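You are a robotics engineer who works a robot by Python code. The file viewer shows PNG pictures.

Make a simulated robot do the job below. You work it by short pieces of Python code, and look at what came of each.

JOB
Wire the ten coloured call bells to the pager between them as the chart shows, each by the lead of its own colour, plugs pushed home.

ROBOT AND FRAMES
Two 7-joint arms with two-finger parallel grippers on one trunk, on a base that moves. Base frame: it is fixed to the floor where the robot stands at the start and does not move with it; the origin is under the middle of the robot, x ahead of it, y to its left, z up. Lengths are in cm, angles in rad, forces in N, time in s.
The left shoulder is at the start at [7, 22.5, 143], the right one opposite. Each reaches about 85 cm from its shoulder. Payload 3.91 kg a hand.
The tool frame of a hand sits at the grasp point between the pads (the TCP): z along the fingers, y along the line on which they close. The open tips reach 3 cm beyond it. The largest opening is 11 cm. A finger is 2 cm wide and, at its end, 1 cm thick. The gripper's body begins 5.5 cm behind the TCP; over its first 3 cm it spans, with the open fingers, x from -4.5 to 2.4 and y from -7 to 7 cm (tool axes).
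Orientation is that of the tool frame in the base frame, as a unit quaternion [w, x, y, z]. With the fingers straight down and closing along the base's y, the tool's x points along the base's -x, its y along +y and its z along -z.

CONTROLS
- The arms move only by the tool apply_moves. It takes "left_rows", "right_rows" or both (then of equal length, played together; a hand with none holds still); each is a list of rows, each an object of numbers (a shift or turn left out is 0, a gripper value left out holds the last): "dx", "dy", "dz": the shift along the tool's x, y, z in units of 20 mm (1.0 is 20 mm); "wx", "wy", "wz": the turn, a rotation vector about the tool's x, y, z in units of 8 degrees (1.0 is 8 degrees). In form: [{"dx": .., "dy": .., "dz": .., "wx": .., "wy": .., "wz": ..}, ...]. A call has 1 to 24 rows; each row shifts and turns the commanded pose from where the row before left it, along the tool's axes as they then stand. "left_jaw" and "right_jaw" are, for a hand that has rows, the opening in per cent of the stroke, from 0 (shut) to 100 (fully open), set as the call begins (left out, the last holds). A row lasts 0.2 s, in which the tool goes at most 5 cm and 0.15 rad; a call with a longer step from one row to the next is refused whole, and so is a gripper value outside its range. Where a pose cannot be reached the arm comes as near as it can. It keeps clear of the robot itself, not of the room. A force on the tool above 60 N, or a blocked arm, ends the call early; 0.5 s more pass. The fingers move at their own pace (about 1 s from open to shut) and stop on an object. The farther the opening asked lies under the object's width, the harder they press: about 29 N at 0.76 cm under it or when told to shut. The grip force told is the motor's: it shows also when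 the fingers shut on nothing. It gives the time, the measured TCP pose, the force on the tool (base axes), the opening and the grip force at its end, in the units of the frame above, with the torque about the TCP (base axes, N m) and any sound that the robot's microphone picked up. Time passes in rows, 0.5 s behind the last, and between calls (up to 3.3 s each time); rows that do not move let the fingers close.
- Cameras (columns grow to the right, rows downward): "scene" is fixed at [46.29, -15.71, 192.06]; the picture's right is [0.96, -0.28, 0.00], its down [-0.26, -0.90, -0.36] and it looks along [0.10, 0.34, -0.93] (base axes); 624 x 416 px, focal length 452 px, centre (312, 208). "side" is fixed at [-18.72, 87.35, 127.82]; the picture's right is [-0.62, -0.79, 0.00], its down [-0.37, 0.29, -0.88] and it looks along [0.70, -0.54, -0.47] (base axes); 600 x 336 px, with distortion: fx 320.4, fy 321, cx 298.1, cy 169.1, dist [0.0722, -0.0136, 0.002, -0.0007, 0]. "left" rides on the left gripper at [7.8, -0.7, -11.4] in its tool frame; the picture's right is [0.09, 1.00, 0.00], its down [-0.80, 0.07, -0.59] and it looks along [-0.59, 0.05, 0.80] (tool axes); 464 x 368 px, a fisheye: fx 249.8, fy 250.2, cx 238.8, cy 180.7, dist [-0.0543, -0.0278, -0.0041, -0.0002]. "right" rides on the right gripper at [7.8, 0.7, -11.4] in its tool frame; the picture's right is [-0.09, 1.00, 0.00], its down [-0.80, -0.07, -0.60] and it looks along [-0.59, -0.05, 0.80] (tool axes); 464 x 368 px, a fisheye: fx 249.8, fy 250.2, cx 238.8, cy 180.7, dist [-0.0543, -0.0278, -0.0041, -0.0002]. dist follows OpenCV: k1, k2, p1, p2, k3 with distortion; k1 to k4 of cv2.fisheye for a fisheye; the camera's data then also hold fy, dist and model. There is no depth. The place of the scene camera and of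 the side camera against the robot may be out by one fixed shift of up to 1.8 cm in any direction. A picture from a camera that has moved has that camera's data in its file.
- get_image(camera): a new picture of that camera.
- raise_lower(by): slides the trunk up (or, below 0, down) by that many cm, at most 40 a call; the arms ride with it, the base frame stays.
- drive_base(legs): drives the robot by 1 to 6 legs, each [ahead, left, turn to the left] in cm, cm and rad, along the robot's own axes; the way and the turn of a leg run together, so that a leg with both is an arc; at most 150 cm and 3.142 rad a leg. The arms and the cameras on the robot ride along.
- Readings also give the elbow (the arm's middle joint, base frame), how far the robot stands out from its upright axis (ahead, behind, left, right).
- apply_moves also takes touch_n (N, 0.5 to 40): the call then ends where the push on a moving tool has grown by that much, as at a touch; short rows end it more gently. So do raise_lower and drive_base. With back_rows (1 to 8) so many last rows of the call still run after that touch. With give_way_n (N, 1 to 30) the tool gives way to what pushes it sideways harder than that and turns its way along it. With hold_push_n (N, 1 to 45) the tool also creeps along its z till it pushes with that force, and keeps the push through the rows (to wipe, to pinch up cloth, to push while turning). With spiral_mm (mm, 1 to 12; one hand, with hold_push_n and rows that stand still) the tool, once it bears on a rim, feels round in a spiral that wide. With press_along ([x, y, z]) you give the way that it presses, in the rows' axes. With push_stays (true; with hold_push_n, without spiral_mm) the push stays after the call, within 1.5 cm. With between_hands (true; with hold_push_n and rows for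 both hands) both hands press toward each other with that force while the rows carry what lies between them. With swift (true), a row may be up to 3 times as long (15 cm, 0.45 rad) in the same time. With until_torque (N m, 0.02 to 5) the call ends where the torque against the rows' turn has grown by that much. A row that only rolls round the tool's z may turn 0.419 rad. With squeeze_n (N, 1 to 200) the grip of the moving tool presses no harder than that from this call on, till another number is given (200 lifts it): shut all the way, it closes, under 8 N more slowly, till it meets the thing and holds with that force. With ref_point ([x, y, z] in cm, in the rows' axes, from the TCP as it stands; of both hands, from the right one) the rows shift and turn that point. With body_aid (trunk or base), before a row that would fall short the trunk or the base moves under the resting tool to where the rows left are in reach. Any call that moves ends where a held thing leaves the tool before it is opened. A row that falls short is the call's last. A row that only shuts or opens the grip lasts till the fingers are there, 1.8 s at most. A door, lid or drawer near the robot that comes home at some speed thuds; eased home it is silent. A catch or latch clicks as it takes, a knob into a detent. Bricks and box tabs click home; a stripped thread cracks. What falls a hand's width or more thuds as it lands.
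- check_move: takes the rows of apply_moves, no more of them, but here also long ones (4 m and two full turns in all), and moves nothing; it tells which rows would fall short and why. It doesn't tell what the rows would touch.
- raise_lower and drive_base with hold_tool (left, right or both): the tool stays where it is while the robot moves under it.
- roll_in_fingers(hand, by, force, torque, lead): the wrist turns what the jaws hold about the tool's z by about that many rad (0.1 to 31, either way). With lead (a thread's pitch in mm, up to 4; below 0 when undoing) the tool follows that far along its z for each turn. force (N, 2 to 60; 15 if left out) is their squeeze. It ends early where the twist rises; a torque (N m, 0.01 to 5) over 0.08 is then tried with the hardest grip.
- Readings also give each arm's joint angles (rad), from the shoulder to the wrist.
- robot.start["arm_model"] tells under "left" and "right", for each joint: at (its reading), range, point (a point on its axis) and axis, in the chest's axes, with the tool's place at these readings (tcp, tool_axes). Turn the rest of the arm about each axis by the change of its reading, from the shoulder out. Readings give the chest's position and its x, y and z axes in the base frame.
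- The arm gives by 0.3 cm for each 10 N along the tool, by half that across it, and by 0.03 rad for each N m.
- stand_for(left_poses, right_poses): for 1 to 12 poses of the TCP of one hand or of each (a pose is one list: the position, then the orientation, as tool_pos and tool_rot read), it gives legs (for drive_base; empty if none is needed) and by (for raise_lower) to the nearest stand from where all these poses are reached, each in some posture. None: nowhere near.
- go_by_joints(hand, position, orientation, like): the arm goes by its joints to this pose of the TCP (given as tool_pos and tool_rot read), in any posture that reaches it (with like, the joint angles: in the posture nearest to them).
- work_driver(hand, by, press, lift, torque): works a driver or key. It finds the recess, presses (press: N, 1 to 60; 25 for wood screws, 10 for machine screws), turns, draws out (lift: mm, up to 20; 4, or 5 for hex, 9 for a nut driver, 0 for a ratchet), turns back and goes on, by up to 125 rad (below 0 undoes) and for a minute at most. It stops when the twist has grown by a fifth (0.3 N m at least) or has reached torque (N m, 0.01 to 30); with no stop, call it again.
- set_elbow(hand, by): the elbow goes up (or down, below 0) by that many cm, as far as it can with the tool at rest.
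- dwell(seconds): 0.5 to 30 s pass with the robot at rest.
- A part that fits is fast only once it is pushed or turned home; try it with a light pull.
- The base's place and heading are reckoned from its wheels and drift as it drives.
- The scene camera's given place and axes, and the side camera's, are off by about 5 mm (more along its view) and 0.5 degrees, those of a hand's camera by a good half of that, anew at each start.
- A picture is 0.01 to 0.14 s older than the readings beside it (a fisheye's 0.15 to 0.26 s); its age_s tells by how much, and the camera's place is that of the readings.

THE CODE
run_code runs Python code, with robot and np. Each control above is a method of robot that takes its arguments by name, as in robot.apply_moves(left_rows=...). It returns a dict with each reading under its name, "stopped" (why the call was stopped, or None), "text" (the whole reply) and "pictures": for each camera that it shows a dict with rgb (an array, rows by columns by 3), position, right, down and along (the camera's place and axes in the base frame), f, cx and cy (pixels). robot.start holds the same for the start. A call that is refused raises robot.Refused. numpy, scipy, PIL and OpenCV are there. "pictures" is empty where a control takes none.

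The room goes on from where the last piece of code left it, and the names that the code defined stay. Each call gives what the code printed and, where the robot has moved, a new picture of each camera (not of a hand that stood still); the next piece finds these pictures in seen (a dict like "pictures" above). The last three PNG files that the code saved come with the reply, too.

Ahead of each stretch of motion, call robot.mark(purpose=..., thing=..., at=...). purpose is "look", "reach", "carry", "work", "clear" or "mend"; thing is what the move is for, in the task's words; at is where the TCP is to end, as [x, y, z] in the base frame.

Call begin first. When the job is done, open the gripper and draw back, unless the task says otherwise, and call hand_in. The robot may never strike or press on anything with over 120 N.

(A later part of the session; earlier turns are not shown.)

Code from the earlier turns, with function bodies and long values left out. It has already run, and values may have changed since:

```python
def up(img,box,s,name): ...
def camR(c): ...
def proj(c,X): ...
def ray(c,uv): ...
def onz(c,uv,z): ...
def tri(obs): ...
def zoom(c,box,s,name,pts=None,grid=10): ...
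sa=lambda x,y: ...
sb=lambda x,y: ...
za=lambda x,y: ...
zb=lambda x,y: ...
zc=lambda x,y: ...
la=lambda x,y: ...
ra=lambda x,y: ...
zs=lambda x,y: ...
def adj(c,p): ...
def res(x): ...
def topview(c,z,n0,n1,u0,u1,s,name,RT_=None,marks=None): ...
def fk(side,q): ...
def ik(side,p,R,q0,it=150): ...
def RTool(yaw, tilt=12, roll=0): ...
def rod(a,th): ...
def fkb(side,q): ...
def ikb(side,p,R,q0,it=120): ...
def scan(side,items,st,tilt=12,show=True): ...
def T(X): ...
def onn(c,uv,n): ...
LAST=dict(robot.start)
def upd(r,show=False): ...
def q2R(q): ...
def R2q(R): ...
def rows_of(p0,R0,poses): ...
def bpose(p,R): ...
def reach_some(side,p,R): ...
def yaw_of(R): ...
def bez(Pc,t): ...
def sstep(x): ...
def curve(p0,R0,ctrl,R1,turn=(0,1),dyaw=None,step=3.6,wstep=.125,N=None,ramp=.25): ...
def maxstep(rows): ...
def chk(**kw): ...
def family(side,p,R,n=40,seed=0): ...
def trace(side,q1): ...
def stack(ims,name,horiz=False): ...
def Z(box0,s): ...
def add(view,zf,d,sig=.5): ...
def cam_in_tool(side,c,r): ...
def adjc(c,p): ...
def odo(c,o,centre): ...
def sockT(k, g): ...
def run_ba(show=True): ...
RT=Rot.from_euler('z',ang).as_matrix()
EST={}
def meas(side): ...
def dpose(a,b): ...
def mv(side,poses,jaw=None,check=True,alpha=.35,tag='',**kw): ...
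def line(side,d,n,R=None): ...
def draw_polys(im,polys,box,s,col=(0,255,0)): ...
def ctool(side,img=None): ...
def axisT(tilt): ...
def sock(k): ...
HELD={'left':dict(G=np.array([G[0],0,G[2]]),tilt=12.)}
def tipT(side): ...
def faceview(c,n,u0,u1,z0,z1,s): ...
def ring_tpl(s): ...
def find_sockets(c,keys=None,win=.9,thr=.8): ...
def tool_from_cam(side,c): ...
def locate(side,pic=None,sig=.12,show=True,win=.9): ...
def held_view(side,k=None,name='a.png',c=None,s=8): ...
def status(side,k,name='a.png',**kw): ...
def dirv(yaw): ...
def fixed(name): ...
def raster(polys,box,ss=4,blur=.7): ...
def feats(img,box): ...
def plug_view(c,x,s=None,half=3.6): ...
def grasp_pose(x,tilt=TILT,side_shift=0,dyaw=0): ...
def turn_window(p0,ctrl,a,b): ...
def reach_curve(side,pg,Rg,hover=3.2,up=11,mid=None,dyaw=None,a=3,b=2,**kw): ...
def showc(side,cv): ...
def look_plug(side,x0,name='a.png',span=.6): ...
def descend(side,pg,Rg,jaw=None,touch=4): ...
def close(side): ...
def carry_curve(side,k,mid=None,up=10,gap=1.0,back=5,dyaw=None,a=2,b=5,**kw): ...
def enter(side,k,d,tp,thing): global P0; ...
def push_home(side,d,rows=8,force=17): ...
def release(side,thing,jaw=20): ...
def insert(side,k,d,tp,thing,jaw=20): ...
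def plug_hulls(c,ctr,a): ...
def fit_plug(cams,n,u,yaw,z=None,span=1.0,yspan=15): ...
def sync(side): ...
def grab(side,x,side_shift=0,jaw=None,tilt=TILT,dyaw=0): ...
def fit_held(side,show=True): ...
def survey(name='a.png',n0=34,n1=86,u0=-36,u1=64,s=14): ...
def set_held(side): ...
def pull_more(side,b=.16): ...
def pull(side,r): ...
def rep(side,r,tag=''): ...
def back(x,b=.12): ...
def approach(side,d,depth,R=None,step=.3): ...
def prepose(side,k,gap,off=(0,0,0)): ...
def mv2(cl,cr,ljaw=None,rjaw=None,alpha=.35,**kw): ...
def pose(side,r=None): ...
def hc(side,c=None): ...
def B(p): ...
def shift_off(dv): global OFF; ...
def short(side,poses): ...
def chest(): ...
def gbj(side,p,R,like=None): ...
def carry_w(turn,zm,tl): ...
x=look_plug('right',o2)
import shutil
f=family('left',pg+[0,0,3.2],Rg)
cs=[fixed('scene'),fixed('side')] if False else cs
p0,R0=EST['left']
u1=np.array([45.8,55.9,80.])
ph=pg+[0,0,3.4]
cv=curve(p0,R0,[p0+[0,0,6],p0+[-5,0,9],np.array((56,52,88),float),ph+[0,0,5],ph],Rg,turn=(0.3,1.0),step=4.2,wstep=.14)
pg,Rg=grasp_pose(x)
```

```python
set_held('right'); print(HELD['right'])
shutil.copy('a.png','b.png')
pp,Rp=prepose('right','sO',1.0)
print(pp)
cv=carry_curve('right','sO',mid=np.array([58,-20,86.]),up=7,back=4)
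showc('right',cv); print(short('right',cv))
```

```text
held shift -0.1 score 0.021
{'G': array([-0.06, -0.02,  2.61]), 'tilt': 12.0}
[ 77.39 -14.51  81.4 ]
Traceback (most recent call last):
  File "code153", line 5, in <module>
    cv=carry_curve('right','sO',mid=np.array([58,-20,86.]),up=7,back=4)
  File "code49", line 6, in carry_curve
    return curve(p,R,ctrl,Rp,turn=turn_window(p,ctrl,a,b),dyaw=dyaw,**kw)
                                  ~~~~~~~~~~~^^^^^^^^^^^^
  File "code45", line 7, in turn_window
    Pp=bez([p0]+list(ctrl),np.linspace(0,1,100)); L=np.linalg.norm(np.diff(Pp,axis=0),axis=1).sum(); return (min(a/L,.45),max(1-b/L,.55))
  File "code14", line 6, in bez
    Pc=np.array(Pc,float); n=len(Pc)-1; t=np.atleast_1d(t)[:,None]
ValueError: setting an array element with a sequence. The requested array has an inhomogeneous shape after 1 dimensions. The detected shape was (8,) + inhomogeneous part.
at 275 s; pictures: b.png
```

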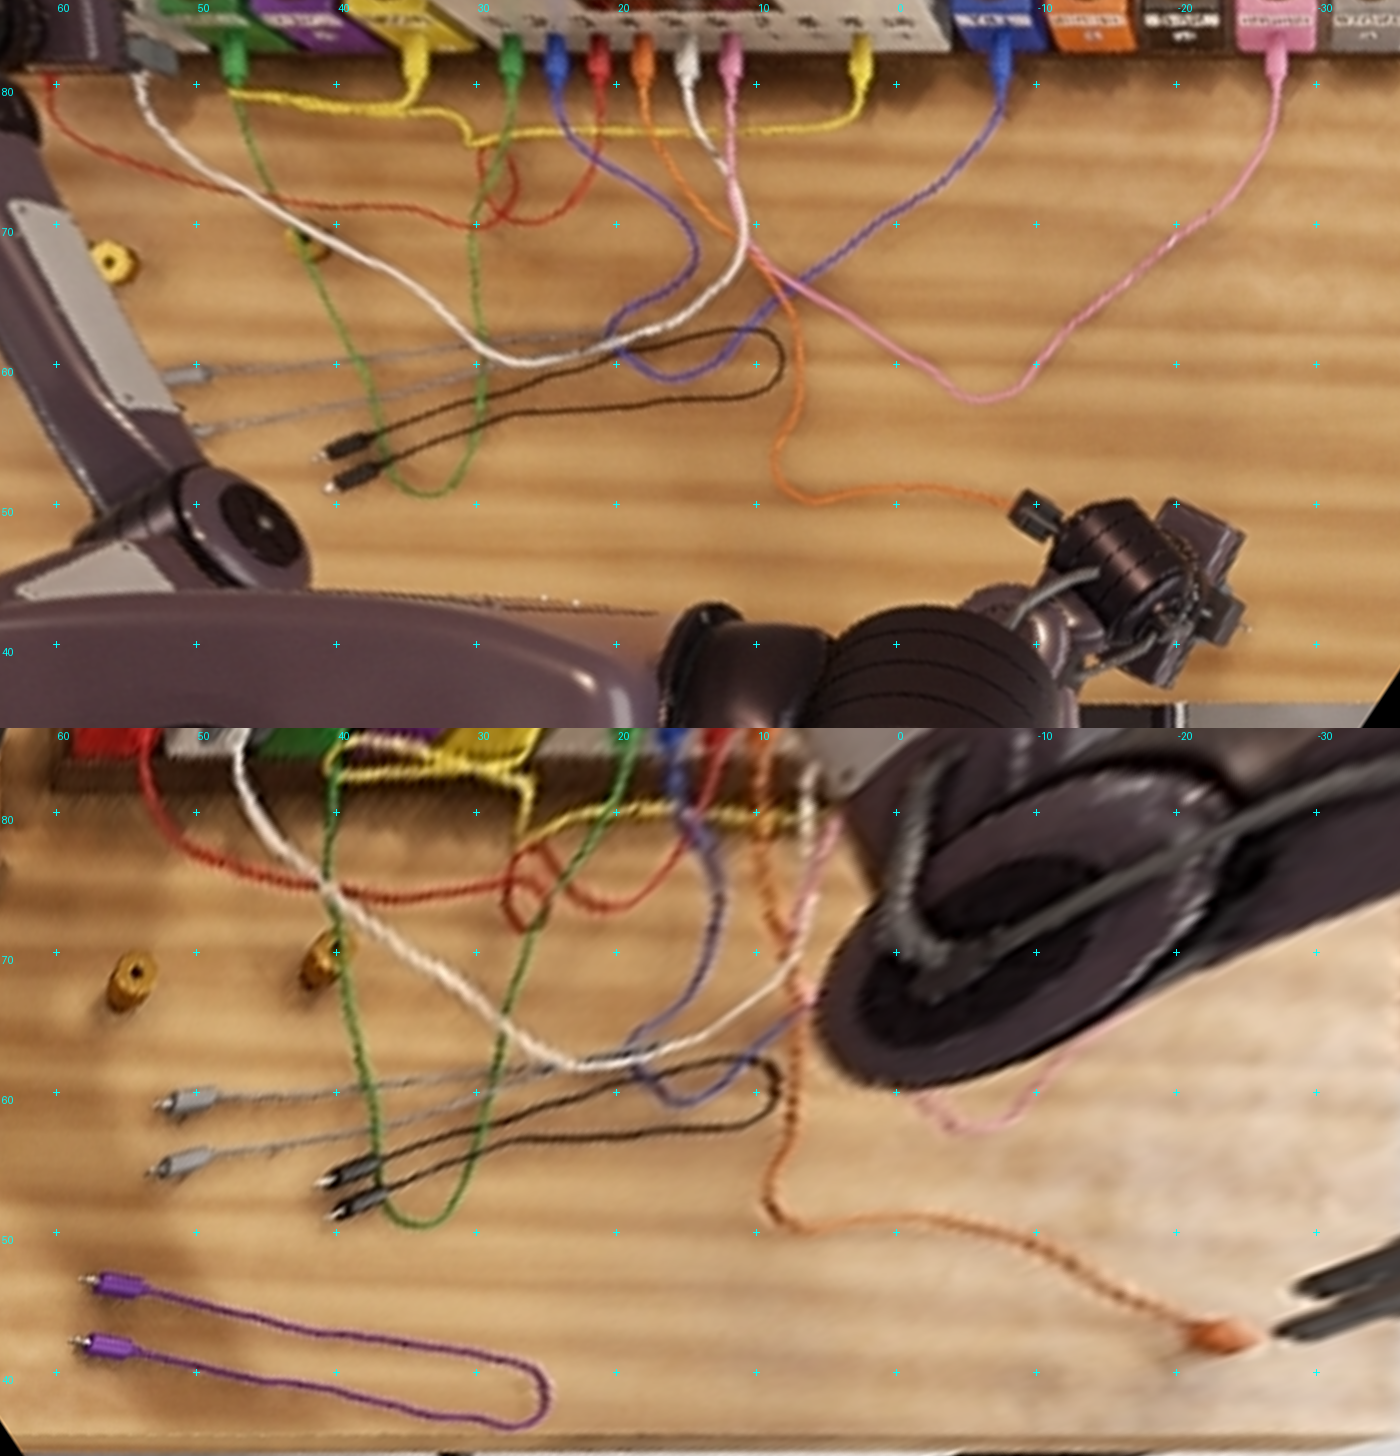

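```python
cv=carry_curve('right','sO',mid=[np.array([58,-20,86.])],up=7,back=4)
showc('right',cv); s=short('right',cv); print(s)
if s=='ok':
    robot.mark(purpose='carry',thing='orange plug to the orange bell',at=B(pp))
    mv('right',cv)
```

```text
24 [2.25 0.12] [[42.7, -22.2, 77.8, -116.0], [45.4, -21.7, 81.3, -108.0], [50.5, -20.7, 83.2, -89.0], [55.1, -19.6, 84.1, -69.0], [59.5, -18.5, 84.4, -48.0], [64.2, -17.3, 84.4, -28.0], [69.6, -15.8, 83.7, -8.0], [75.5, -14.6, 82.0, 0.0]]
ok
 t 279.9 at [ 77.33 -14.46  81.23] F [ 0.2 -0.2  0.4] w 1.17 g 29.4 q [-0.002, -0.012, 0.002, 1.696, 0.136, -1.48, -0.14]
    off goal [-0.05  0.04 -0.17 -0.03 -0.09  0.08]
at 280 s; pictures: scene, right, side
```

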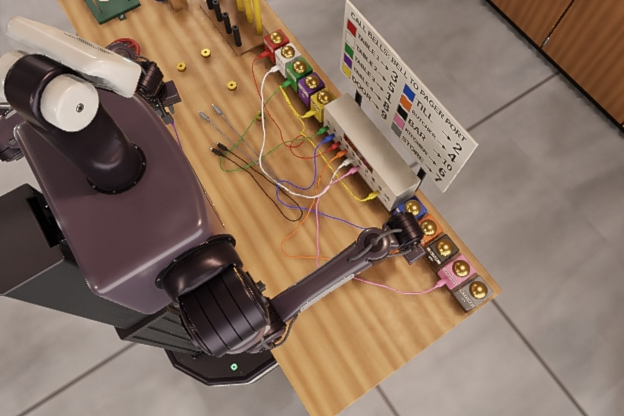

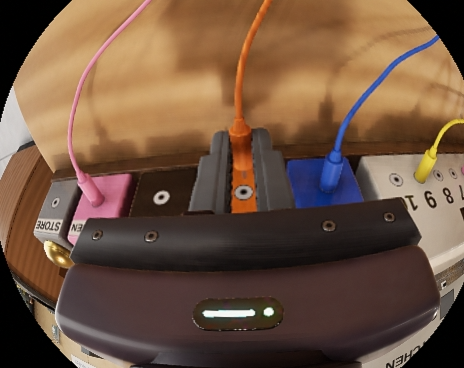

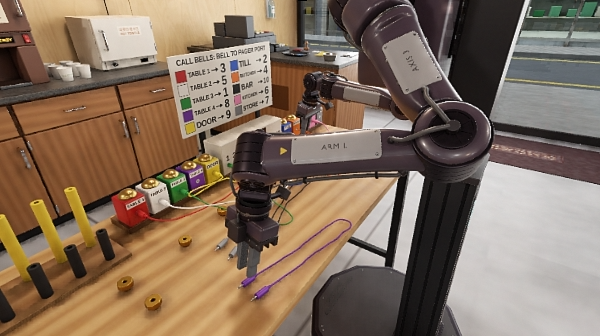

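```python
d,tp=status('right','sO',sig=.15)
```

```text
sockets ['sO', 'sK', 'sE', 'p7', 'p8', 'p10'] max px 0.18 fit-reading [-0.17 -0.01 -0.13 -0.06  0.02 -0.07] fit-EST [-0.14  0.17 -0.26 -0.09  0.03 -0.03]
socket-tip [ 1.16 -0.18  0.24] pin dir [ 1. -0.  0.]
at 280 s; pictures: a.png
```

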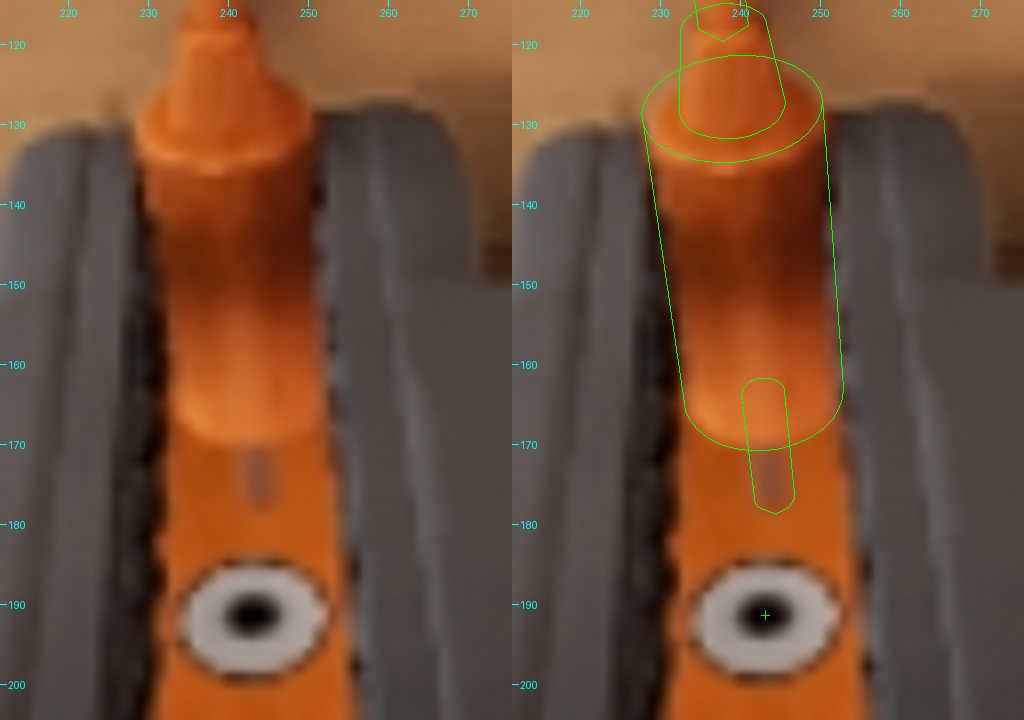

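```python
ok=insert('right','sO',d+[0,0,0.07],tp,'orange plug in the orange bell'); print(ok)
```

```text
enter t 281.6 at [ 79.16 -14.53  81.48] F [-5.  -1.1 -0.2] w 1.17 g 29.1 
    off goal [-0.27  0.14 -0.18 -0.14  0.67  0.02]
    depth 0.63
push t 283.4 at [ 79.97 -14.58  81.62] F [-15.3  -2.1   2.2] w 1.17 g 29.0 
    >> heard: snap
    off goal [ 0.64  0.04  0.03 -0.14  0.8  -0.12]
    depth 1.44
pull t 284.3 at [ 79.93 -14.58  81.59] F [ 3.5 -0.6 -3.3] w 1.17 g 29.3 
    off goal [ 0.86  0.   -0.03  0.12 -0.72  0.03]
    pull 0.9 [ 2.91 -0.75 -1.71] moved -0.04
open t 285.7 at [ 79.57 -14.65  81.47] F [-0.5  0.9 -0.2] w 2.18 g 0.1 
    off goal [-0.36 -0.07 -0.12 -0.1   0.13 -0.01]
True
at 286 s; pictures: scene, right, side
```

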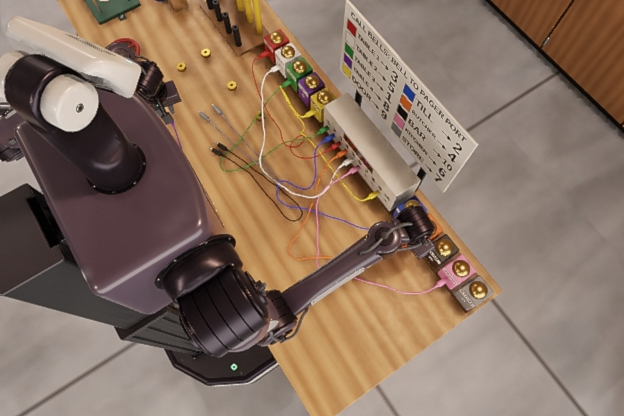

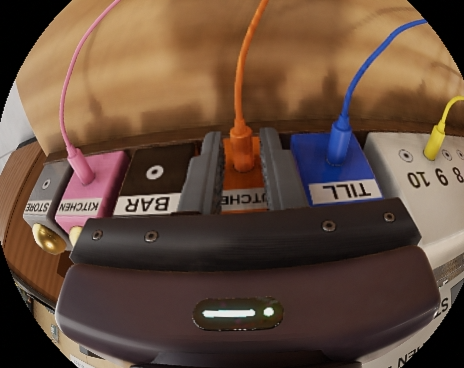

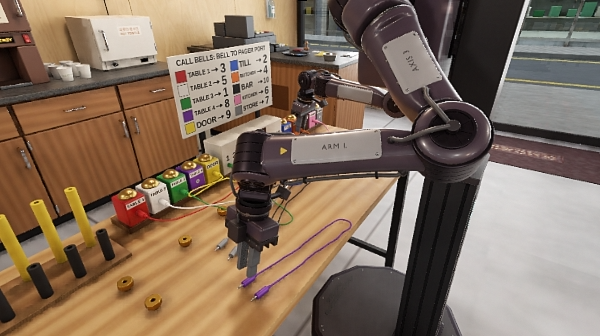

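```python
cs=survey()
topview(cs[0],74.2,45,75,0,56,24,'b.png')
```

```text
at 286 s; pictures: a.png, b.png
```

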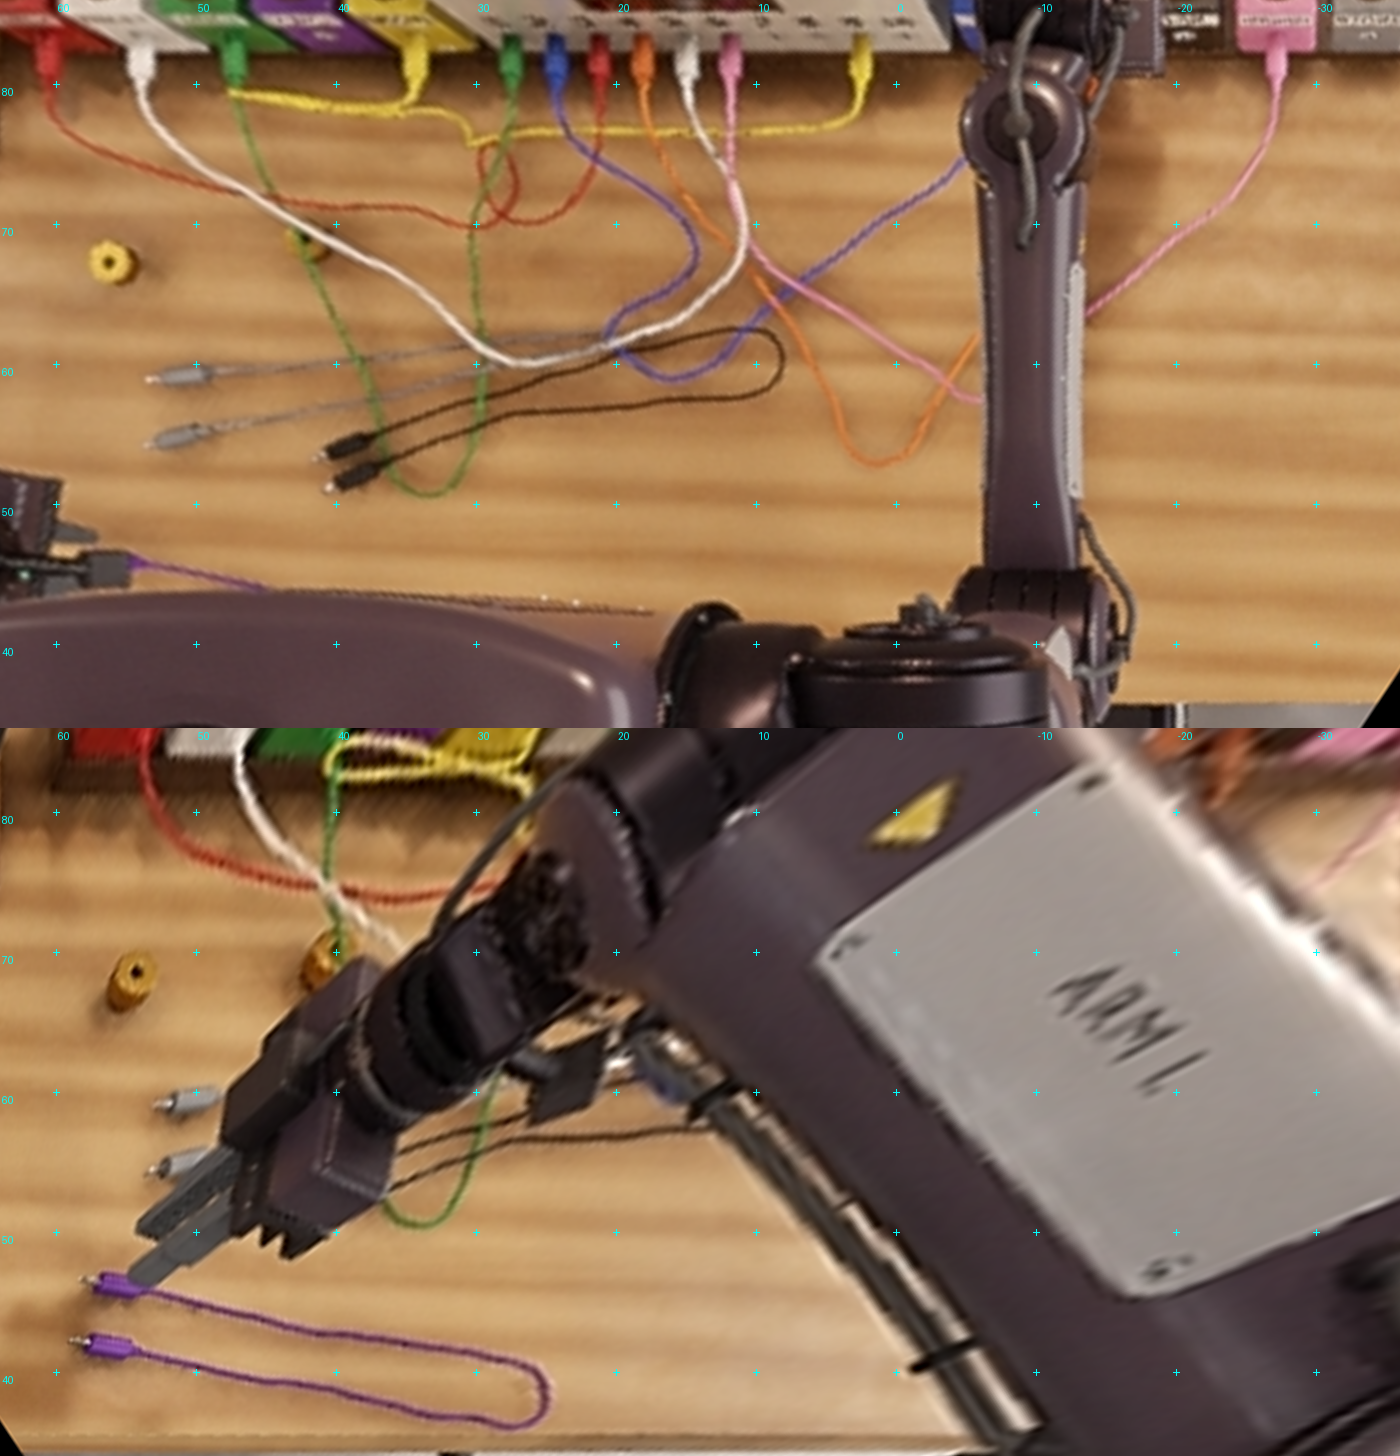

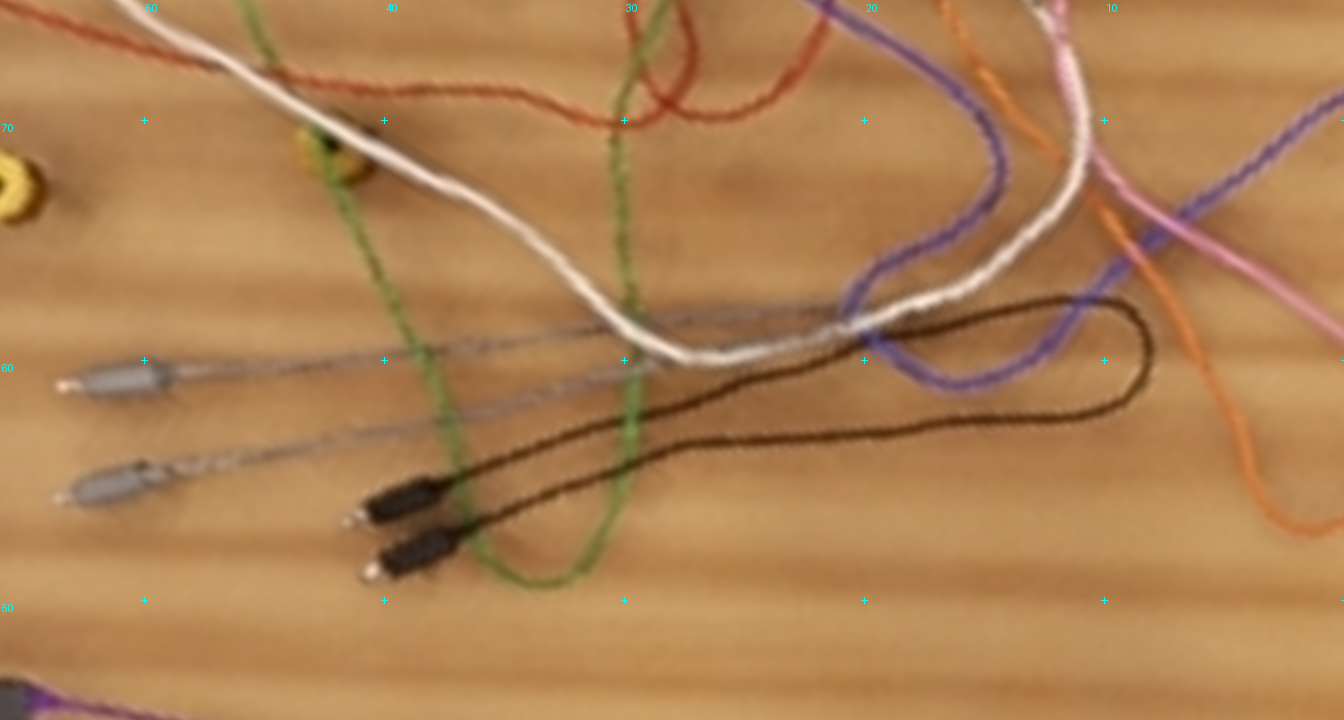

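```python
k1,s1=fit_plug([cs[0]],52.2,38.6,108,span=1.0); k2,s2=fit_plug([cs[0]],54.2,39.2,108,span=1.0)
print(k1,s1,k2,s2)
seen['left']=robot.get_image(camera='left')['pictures']['left']
cl_=hc('left')
g1,s1=fit_plug([cs[0],cl_],54.7,51.2,100,span=1.0); g2,s2=fit_plug([cs[0],cl_],59.1,50.8,93,span=1.0)
print(g1,s1,g2,s2)
import io,contextlib
def nfam(side,p,R,du):
    with contextlib.redirect_stdout(io.StringIO()):
        f=family(side,np.array(p)-[0,du,0],R)
    return f
HELD0={s:dict(HELD[s]) for s in HELD}
for bu in (17,19,20,22):
    du=bu-9.3
    print('base',bu)
    for nm,side,(p,R) in [('k1','right',grasp_pose(k1)),('k2','right',grasp_pose(k2)),('sE','right',prepose('right','sE',1.0)),('p7','left',prepose('left','p7',-1.4)),('p8','left',prepose('left','p8',-1.4))]:
        try:
            f=nfam(side,p,R,du); print('  ',nm,len(f), np.round(f[0],2) if len(f) else '')
        except Exception as e: print(nm,e)
```

```text
[ 52.14  38.14 116.26] 0.3 [ 54.1   38.8  112.02] 0.33
[ 54.9   50.78 105.29] 0.08 [59.26 50.29 98.17] 0.09
base 17
   k1 7 [ 0.32 -0.24 -1.1   1.16 -1.09 -1.18  0.17]
   k2 8 [ 0.55 -0.26 -1.3   1.07 -1.15 -0.93  0.48]
   sE 11 [ 1.1   1.18 -1.62  1.22 -0.85 -0.02  1.62]
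   p7 6 [ 0.69 -0.18 -0.78  0.9  -0.92 -1.27  1.67]
   p8 4 [ 0.73 -0.26 -0.82  0.78 -0.83 -1.24  1.63]
base 19
   k1 7 [ 0.32 -0.18 -1.1   1.23 -1.16 -1.17  0.24]
   k2 9 [ 0.59 -0.19 -1.36  1.15 -1.19 -0.86  0.58]
   sE 12 [ 1.11  1.17 -1.64  1.16 -0.84  0.03  1.58]
   p7 5 [ 0.72 -0.23 -0.81  0.82 -0.87 -1.25  1.65]
   p8 3 [ 0.72 -0.32 -0.8   0.74 -0.67 -1.27  1.47]
base 20
   k1 8 [ 0.34 -0.15 -1.12  1.26 -1.21 -1.13  0.3 ]
   k2 9 [ 0.62 -0.16 -1.39  1.2  -1.2  -0.82  0.62]
   sE 12 [ 1.11  1.17 -1.64  1.12 -0.84  0.05  1.56]
   p7 4 [ 0.73 -0.26 -0.82  0.78 -0.83 -1.24  1.63]
   p8 2 [ 0.72 -0.35 -0.79  0.7  -0.59 -1.27  1.4 ]
base 22
   k1 8 [ 0.86 -0.1  -1.73  1.36 -1.13 -0.54  0.86]
   k2 9 [ 0.85 -0.11 -1.68  1.3  -1.13 -0.55  0.87]
   sE 14 [ 0.36  0.35  0.75  1.07 -0.77 -1.36 -0.04]
   p7 3 [ 0.72 -0.32 -0.8   0.74 -0.67 -1.27  1.47]
   p8 0
at 286 s; pictures: none, as the robot has not moved
```

```python
from scipy.spatial.transform import Rotation as Ro
def pose7(p,R):
    q=Ro.from_matrix(RT@R).as_quat(); return [float(v) for v in list(B(p))+[q[3],q[0],q[1],q[2]]]
print(np.round(pose7(*meas('right')),3), LAST['right_tool_pos'],LAST['right_tool_rot'])
gk1=grasp_pose(k1); gk2=grasp_pose(k2)
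gs=(np.array([58.3,33.5,77.0]),RTool(103,0))
RP=[pose7(*gk1),pose7(*gk2),pose7(gk1[0]+[0,0,4],gk1[1]),pose7(*gs),pose7(*prepose('right','sK',-1.4)),pose7(*prepose('right','sE',-1.4)),pose7(*prepose('right','p10',-1.4))]
r=robot.stand_for(right_poses=RP); print(r['text'])
r=robot.stand_for(right_poses=RP,left_poses=[pose7(*prepose('left','p7',-1.4)),pose7(*grasp_pose(g2))]); print(r['text'])
r=robot.stand_for(right_poses=RP,left_poses=[pose7(*prepose('left','p7',-1.4)),pose7(*prepose('left','p8',-1.4)),pose7(*grasp_pose(g2))]); print(r['text'])
print(LAST['robot x, y, heading'],LAST['stands out'],LAST['chest position'])
```

```text
[80.14 10.55 81.47  0.1  -0.15  0.98  0.01] [80.14, 10.55, 81.47] [0.1, -0.153, 0.983, 0.014]
legs: [[0.0, 7.5, 0.0]]
by: -10.0
legs: [[0.0, 7.5, 0.0]]
by: -20.0
legs: [[7.5, 15.0, 0.0], [0.0, 0.0, -0.262]]
by: 0.0
[24.31, 17.53, 0.31] [54.6, 26.5, 53.0, 29.0] [24.36, 17.53, 127.5]
at 286 s; pictures: scene, side
```

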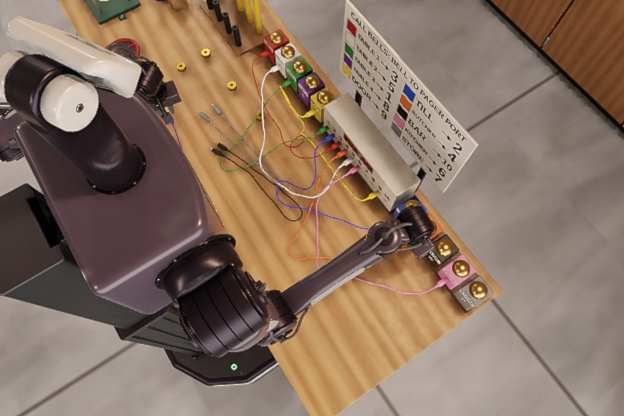

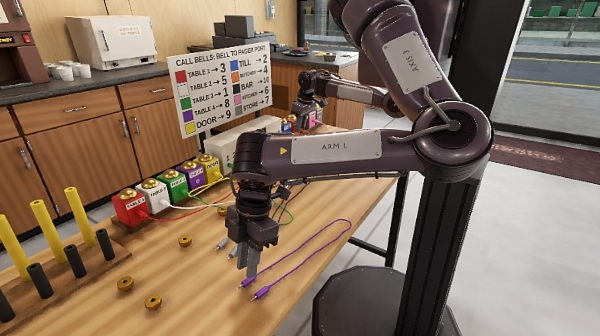

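```python
p0,R0=EST['right']
for du in (9,10.5,12,13.5):
  for nm,(pg,Rg) in (('k1',gk1),('k2',gk2)):
    pg=pg-[0,du,0]
    cv=curve(p0,R0,[p0+[0,0,6],p0+[-5,0,9],np.array((58,10,88),float),pg+[0,0,9],pg+[0,0,3.2]],Rg,turn=(0.2,1.0),step=4.5,wstep=.145)
    cv=cv+[(pg,Rg)]
    print(du,nm,len(cv),short('right',cv))
```

```text
9 k1 24 ok
9 k2 23 ok
10.5 k1 24 ok
10.5 k2 23 ok
12 k1 23 ok
12 k2 23 ok
13.5 k1 23 ok
13.5 k2 23 ok
at 286 s; pictures: scene, side
```

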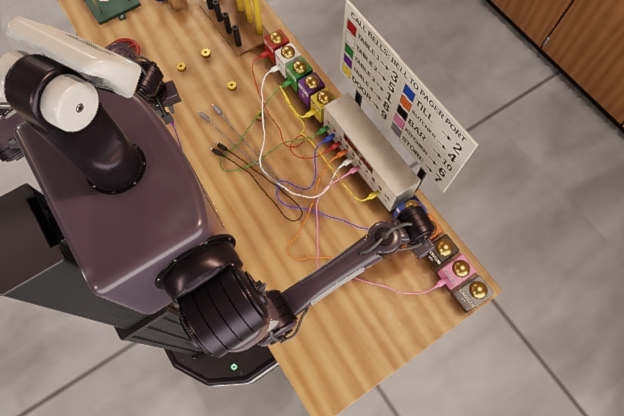

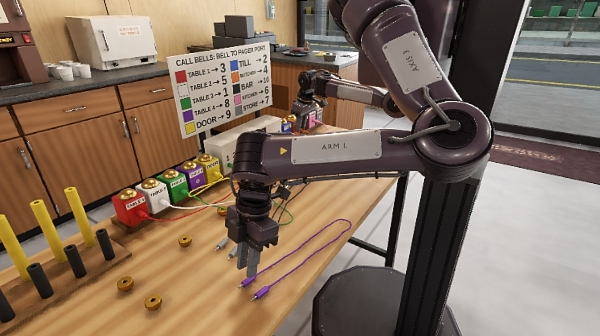

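```python
p0,R0=EST['right']
for du in (4.5,6,7.5):
  for nm,(pg,Rg) in (('k1',gk1),('k2',gk2),('gs',gs)):
    pg=pg-[0,du,0]
    cv=curve(p0,R0,[p0+[0,0,6],p0+[-5,0,9],np.array((58,10,88),float),pg+[0,0,9],pg+[0,0,3.2]],Rg,turn=(0.2,1.0),step=4.9,wstep=.149)
    cv=cv[1::2]+[cv[-1],(pg,Rg)]
    print(du,nm,len(cv),short('right',cv)[:170])
p0,R0=EST['left']
for du in (6,7.5,9,10.5):
  for k in ('p7','p8'):
    pp,Rp=prepose('left',k,-2.2); pp=pp-[0,du,0]
    cv=curve(p0,R0,[p0+[0,0,6],np.array((50,30,86),float),pp+[-8,0,6],pp+[-3,0,0]],Rp,turn=(0.1,.8),step=4.9,wstep=.149)+[(pp,Rp)]
    print(du,k,len(cv),short('left',cv)[:170])
```

```text
4.5 k1 13  row 10, 11, 12, 13 (row 10: the arm would meet the robot's body; short by 1.6 cm and 0.052 rad; the last pose is in reach with the trunk moved by -55
4.5 k2 12  row 10, 11, 12 (row 10: the arm would meet the robot's body; short by 3.3 cm and 0.105 rad; no clear posture reaches the last pose from here; it does
4.5 gs 12  row 9, 10, 11, 12 (row 9: the arm would meet the robot's body; short by 1.8 cm and 0.07 rad; no clear posture reaches the last pose from here; it doe
6 k1 13  row 11, 12, 13 (row 11: the arm would meet the robot's body; short by 2.6 cm and 0.07 rad; the last pose is in reach with the trunk moved by -50.0 cm
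6 k2 12  row 10, 11, 12 (row 10: the arm would meet the robot's body; short by 1.9 cm and 0.052 rad; the last pose is in reach with the trunk moved by -50.0 c
6 gs 12  row 9, 10, 11, 12 (row 9: the arm would meet the robot's body; short by 0.9 cm and 0.035 rad; the last pose is in reach with the trunk moved by -65.0
7.5 k1 13  row 11, 12, 13 (row 11: the arm would meet the robot's body; short by 0.5 cm and 0.017 rad; the last pose is in reach with the trunk moved by -5.0 cm
7.5 k2 12  row 11, 12 (row 11: the arm would meet the robot's body; short by 1.2 cm and 0.035 rad; the last pose is in reach with the trunk moved by -10.0 cm; w
7.5 gs 12  row 10, 11, 12 (row 10: the arm would meet the robot's body; short by 1.7 cm and 0.052 rad; the last pose is in reach with the trunk moved by -10.0 c
6 p7 20  row 5, 6, 7, 8, 9, 10, 11 (row 5: joint 5, 7 at its end (1 is at the shoulder); short by 0.9 cm and 0.017 rad; another posture of the arm reaches the
6 p8 21  row 6, 7, 8, 9, 10, 11, 13 (row 6: joint 5, 7 at its end (1 is at the shoulder); short by 4.6 cm and 0.122 rad; another posture of the arm reaches th
7.5 p7 21  row 6, 7, 8, 9, 10, 11 (row 6: joint 5, 7 at its end (1 is at the shoulder); short by 4.5 cm and 0.122 rad; another posture of the arm reaches the la
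7.5 p8 21  row 6, 7, 8, 9, 10, 11, 12 (row 6: joint 5, 7 at its end (1 is at the shoulder); short by 4.6 cm and 0.122 rad; another posture of the arm reaches th
9 p7 21  row 6, 7, 8, 9, 10, 11, 13 (row 6: joint 5, 7 at its end (1 is at the shoulder); short by 4.6 cm and 0.122 rad; another posture of the arm reaches th
9 p8 21  row 5, 6, 7, 8, 9, 10, 11, 12 (row 5: joint 5, 7 at its end (1 is at the shoulder); short by 1.1 cm and 0.017 rad; the last pose is in reach with the
10.5 p7 21  row 6, 7, 8, 9, 10, 11, 12 (row 6: joint 5, 7 at its end (1 is at the shoulder); short by 4.6 cm and 0.122 rad; another posture of the arm reaches th
10.5 p8 22  row 6, 7, 8, 9, 10, 11, 12, 13 (row 6: joint 5, 7 at its end (1 is at the shoulder); short by 4.5 cm and 0.105 rad; the last pose is in reach with th
at 286 s; pictures: scene, side
```

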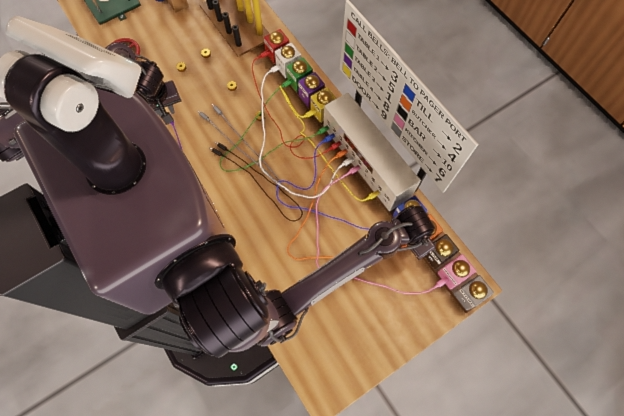

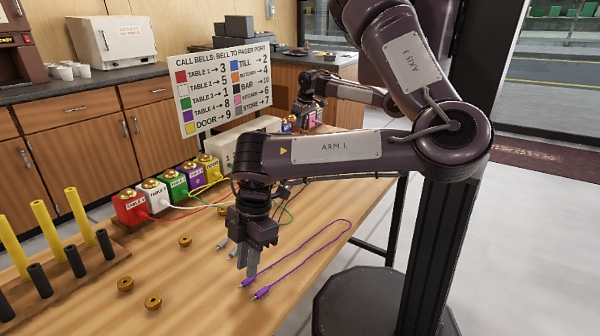

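```python
p0,R0=EST['right']
tgt=np.array((61,3,87.5))
cv=curve(p0,R0,[p0+[0,0,6],p0+[-5,1,8.5],tgt+[5,-7,1],tgt],RTool(48,12),turn=(0.25,1.0),step=4.2,wstep=.14)
showc('right',cv)
robot.mark(purpose='clear',thing='orange plug in the orange bell',at=B(tgt))
mv('right',cv)
robot.mark(purpose='reach',thing='first plug of the black lead',at=B(tgt+[0,11.5,0]))
r=upd(robot.drive_base(legs=[[0,11.5,0]]))
print(r['stopped'],r['robot x, y, heading'])
for s in ('left','right'): EST[s]=meas(s); print(EST[s][0])
```

```text
11 [3.75 0.13] [[79.5, -14.6, 82.6, 0.0], [73.4, -10.7, 88.2, 6.0], [67.0, -4.5, 88.4, 28.0], [61.7, 2.1, 87.6, 46.0]]
 t 290.3 at [60.94  2.95 87.33] F [-0.   0.9  0.2] w 2.18 g 0.1 q [1.087, 0.642, -1.614, 2.119, -1.274, -0.625, 2.079]
    off goal [-0.06 -0.05 -0.17 -0.12 -0.43  0.25]
None [20.6, 28.33, 0.31]
[45.9 66.9 80.8]
[60.89 14.48 87.35]
at 292 s; pictures: scene, right, left, side
```

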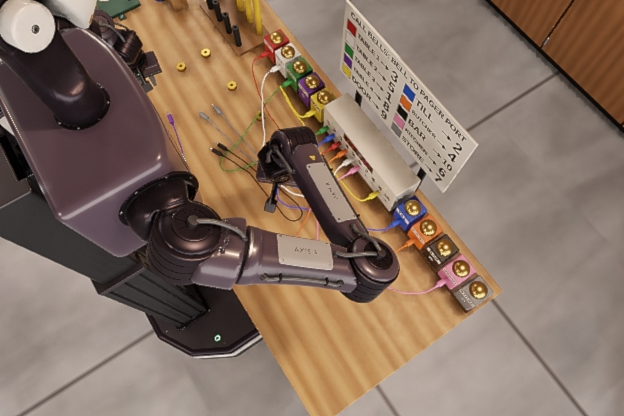

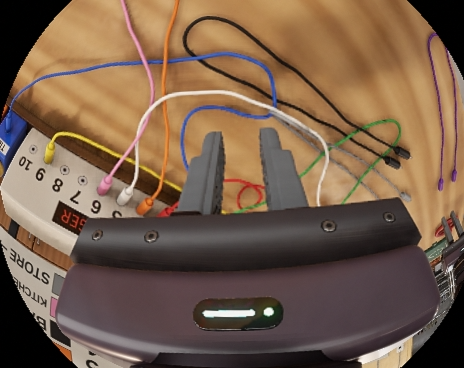

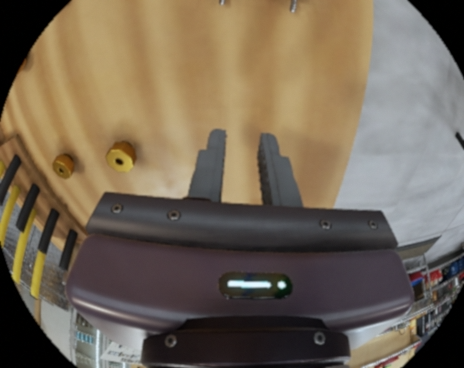

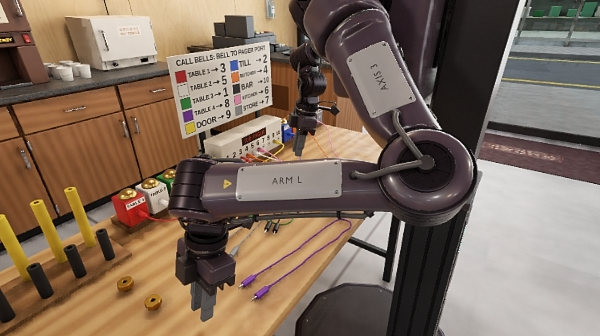

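```python
print(T(LAST['right_elbow']),T(LAST['left_elbow']),LAST['chest position'])
try:
    res=locate('right',sig=.4); print(res[0] if isinstance(res,tuple) else res)
except Exception as e: print(e)
c=hc('right')
zoom(c,(170,0,430,215),5,'a.png')
topview(c,74.2,45,75,0,56,24,'b.png')
```

```text
[ 57.58 -18.05 115.61] [ 15.28  57.01 110.01] [20.84, 28.47, 127.38]
sockets ['p7', 'p8', 'p10'] max px 0.09 fit-reading [-0.13  0.03  0.06  0.01  0.   -0.01] fit-EST [ 0.06  0.17  0.05  0.09  0.06 -0.05]
(array([60.96, 14.66, 87.4 ]), array([[-0.65, -0.75,  0.14],
       [-0.73,  0.67,  0.15],
       [-0.21, -0.  , -0.98]]))
at 292 s; pictures: a.png, b.png
```

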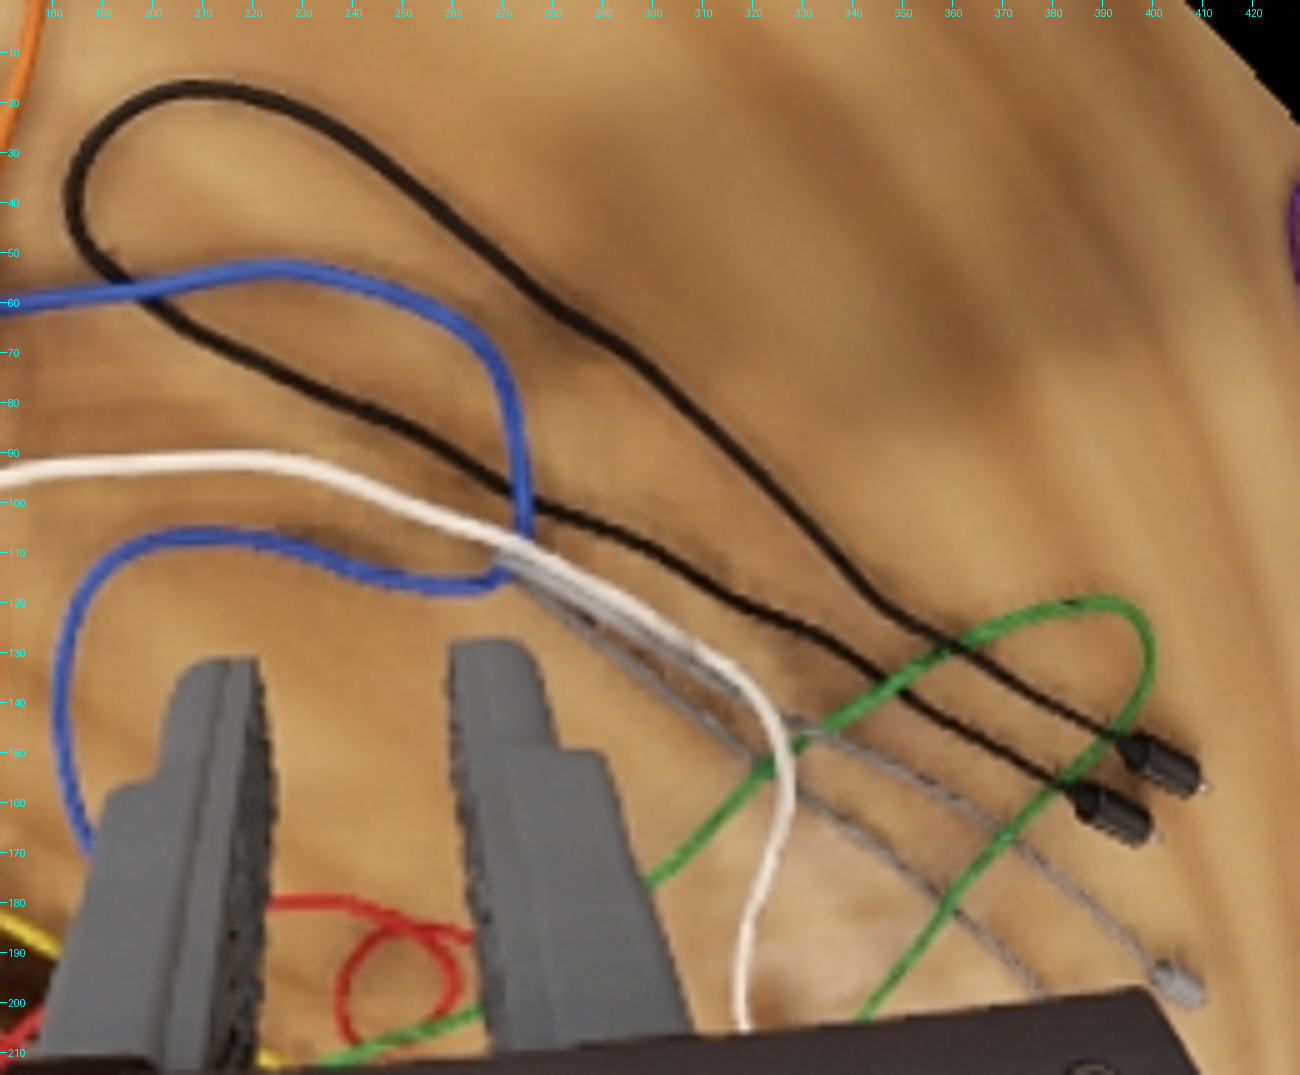

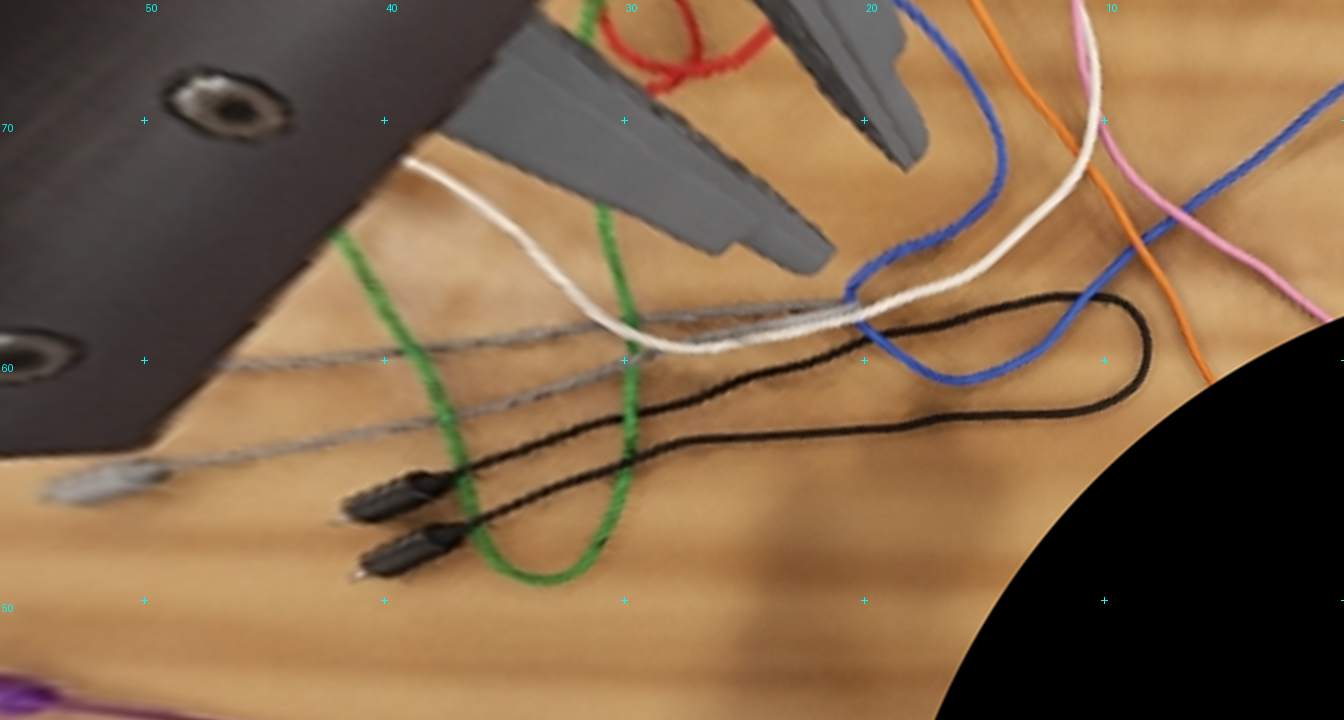

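```python
zoom(c,(315,110,415,185),12,'a.png')
```

```text
at 292 s; pictures: a.png
```

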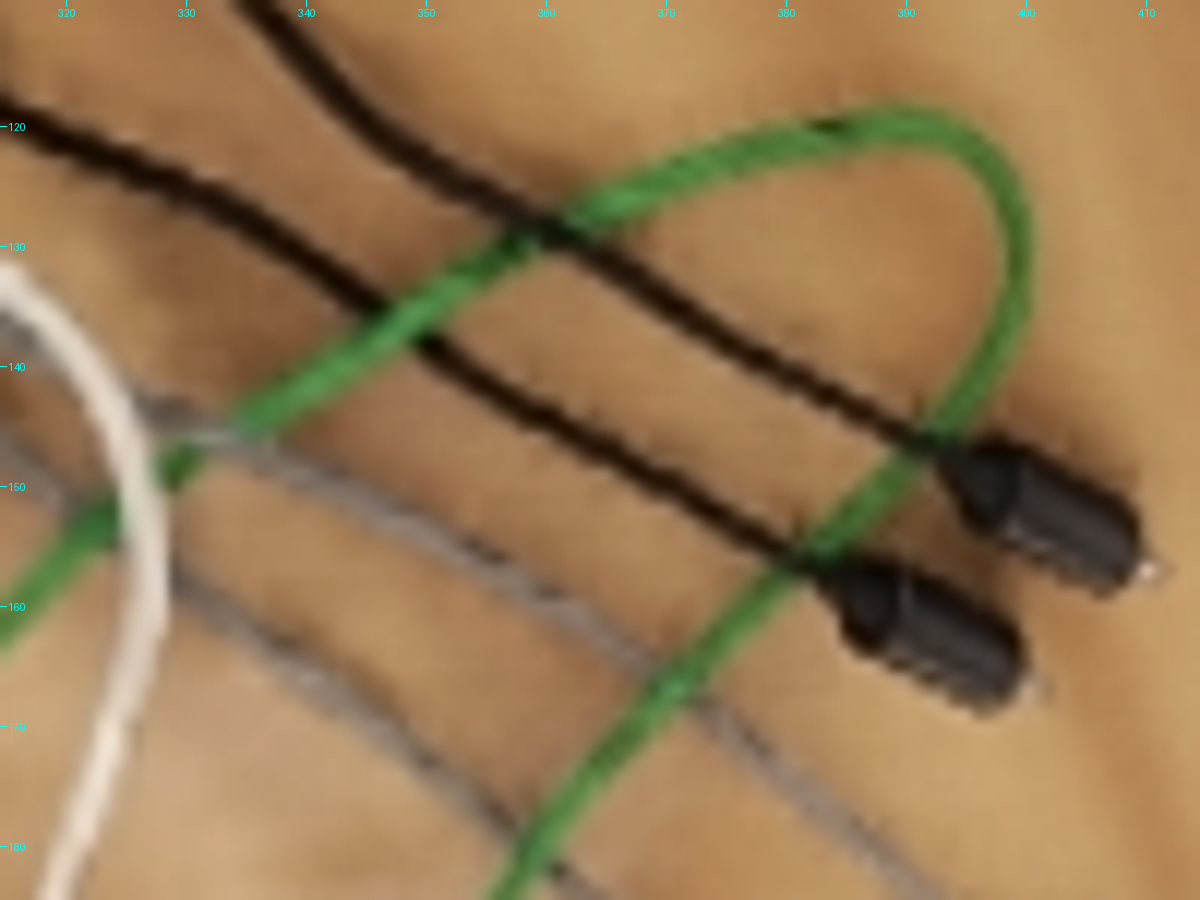

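```python
k1,s1=fit_plug([c,fixed('scene')],52.2,38.6,114,span=1.0); k2,s2=fit_plug([c,fixed('scene')],54.2,39.2,110,span=1.0)
print(k1,s1,k2,s2)
pg,Rg=grasp_pose(k1)
p0,R0=EST['right']
cv=curve(p0,R0,[p0+[-3,10,0],pg+[0,-2,9],pg+[0,0,3.2]],Rg,turn=(0,0.9),step=4.2,wstep=.14)
showc('right',cv); s=short('right',cv+[(pg,Rg)]); print(s)
if s=='ok':
    robot.mark(purpose='reach',thing='first plug of the black lead',at=B(pg))
    mv('right',cv,jaw=17)
```

```text
[ 52.14  38.11 114.14] 0.27 [ 54.22  38.77 111.38] 0.31
12 [3.09 0.13] [[60.6, 15.5, 87.3, 50.0], [58.2, 22.3, 87.0, 69.0], [55.7, 28.6, 86.1, 91.0], [52.9, 35.6, 83.1, 113.0]]
ok
 t 295.6 at [52.55 37.7  80.56] F [-0.9  0.3  0. ] w 1.89 g 0.0 q [1.063, -0.173, -1.85, 1.456, -1.11, -0.398, 1.127]
    off goal [ 0.16  0.16  0.21  0.08 -0.14 -0.09]
at 296 s; pictures: scene, right, side
```

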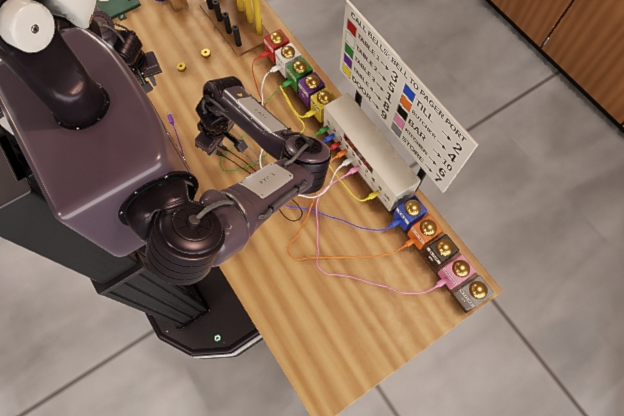

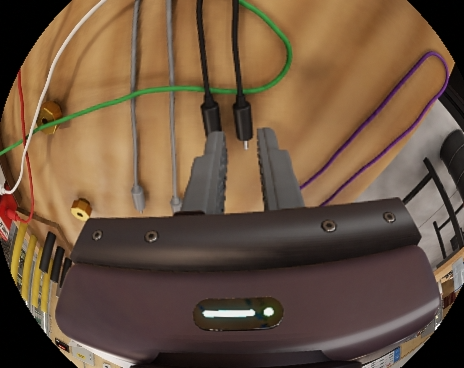

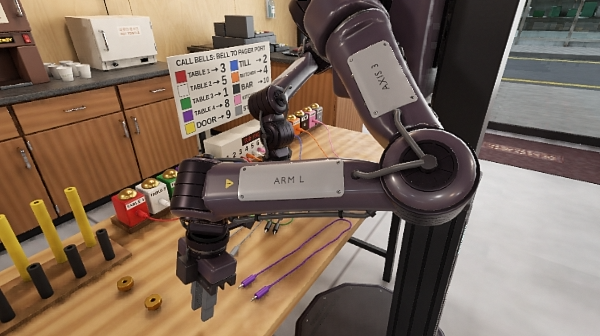

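```python
k2=look_plug('right',k2,name='b.png'); k1=look_plug('right',k1); print(k1,k2)
dv=k2[:2]-k1[:2]; a=np.radians(k1[2]); print('along',dv@[np.cos(a),np.sin(a)],'side',dv@[-np.sin(a),np.cos(a)])
```

```text
plug [ 53.89  39.47 113.53] 0.31 change [-0.33  0.71  2.15] cam-EST [-0.    0.13 -0.03 -0.05 -0.03  0.01]
plug [ 51.99  38.45 113.77] 0.23 change [-0.15  0.35 -0.37] cam-EST [-0.    0.13 -0.03 -0.05 -0.03  0.01]
[ 51.99  38.45 113.77] [ 53.89  39.47 113.53]
along 0.16576261077876359 side -2.1559681221078395
at 296 s; pictures: b.png, a.png
```

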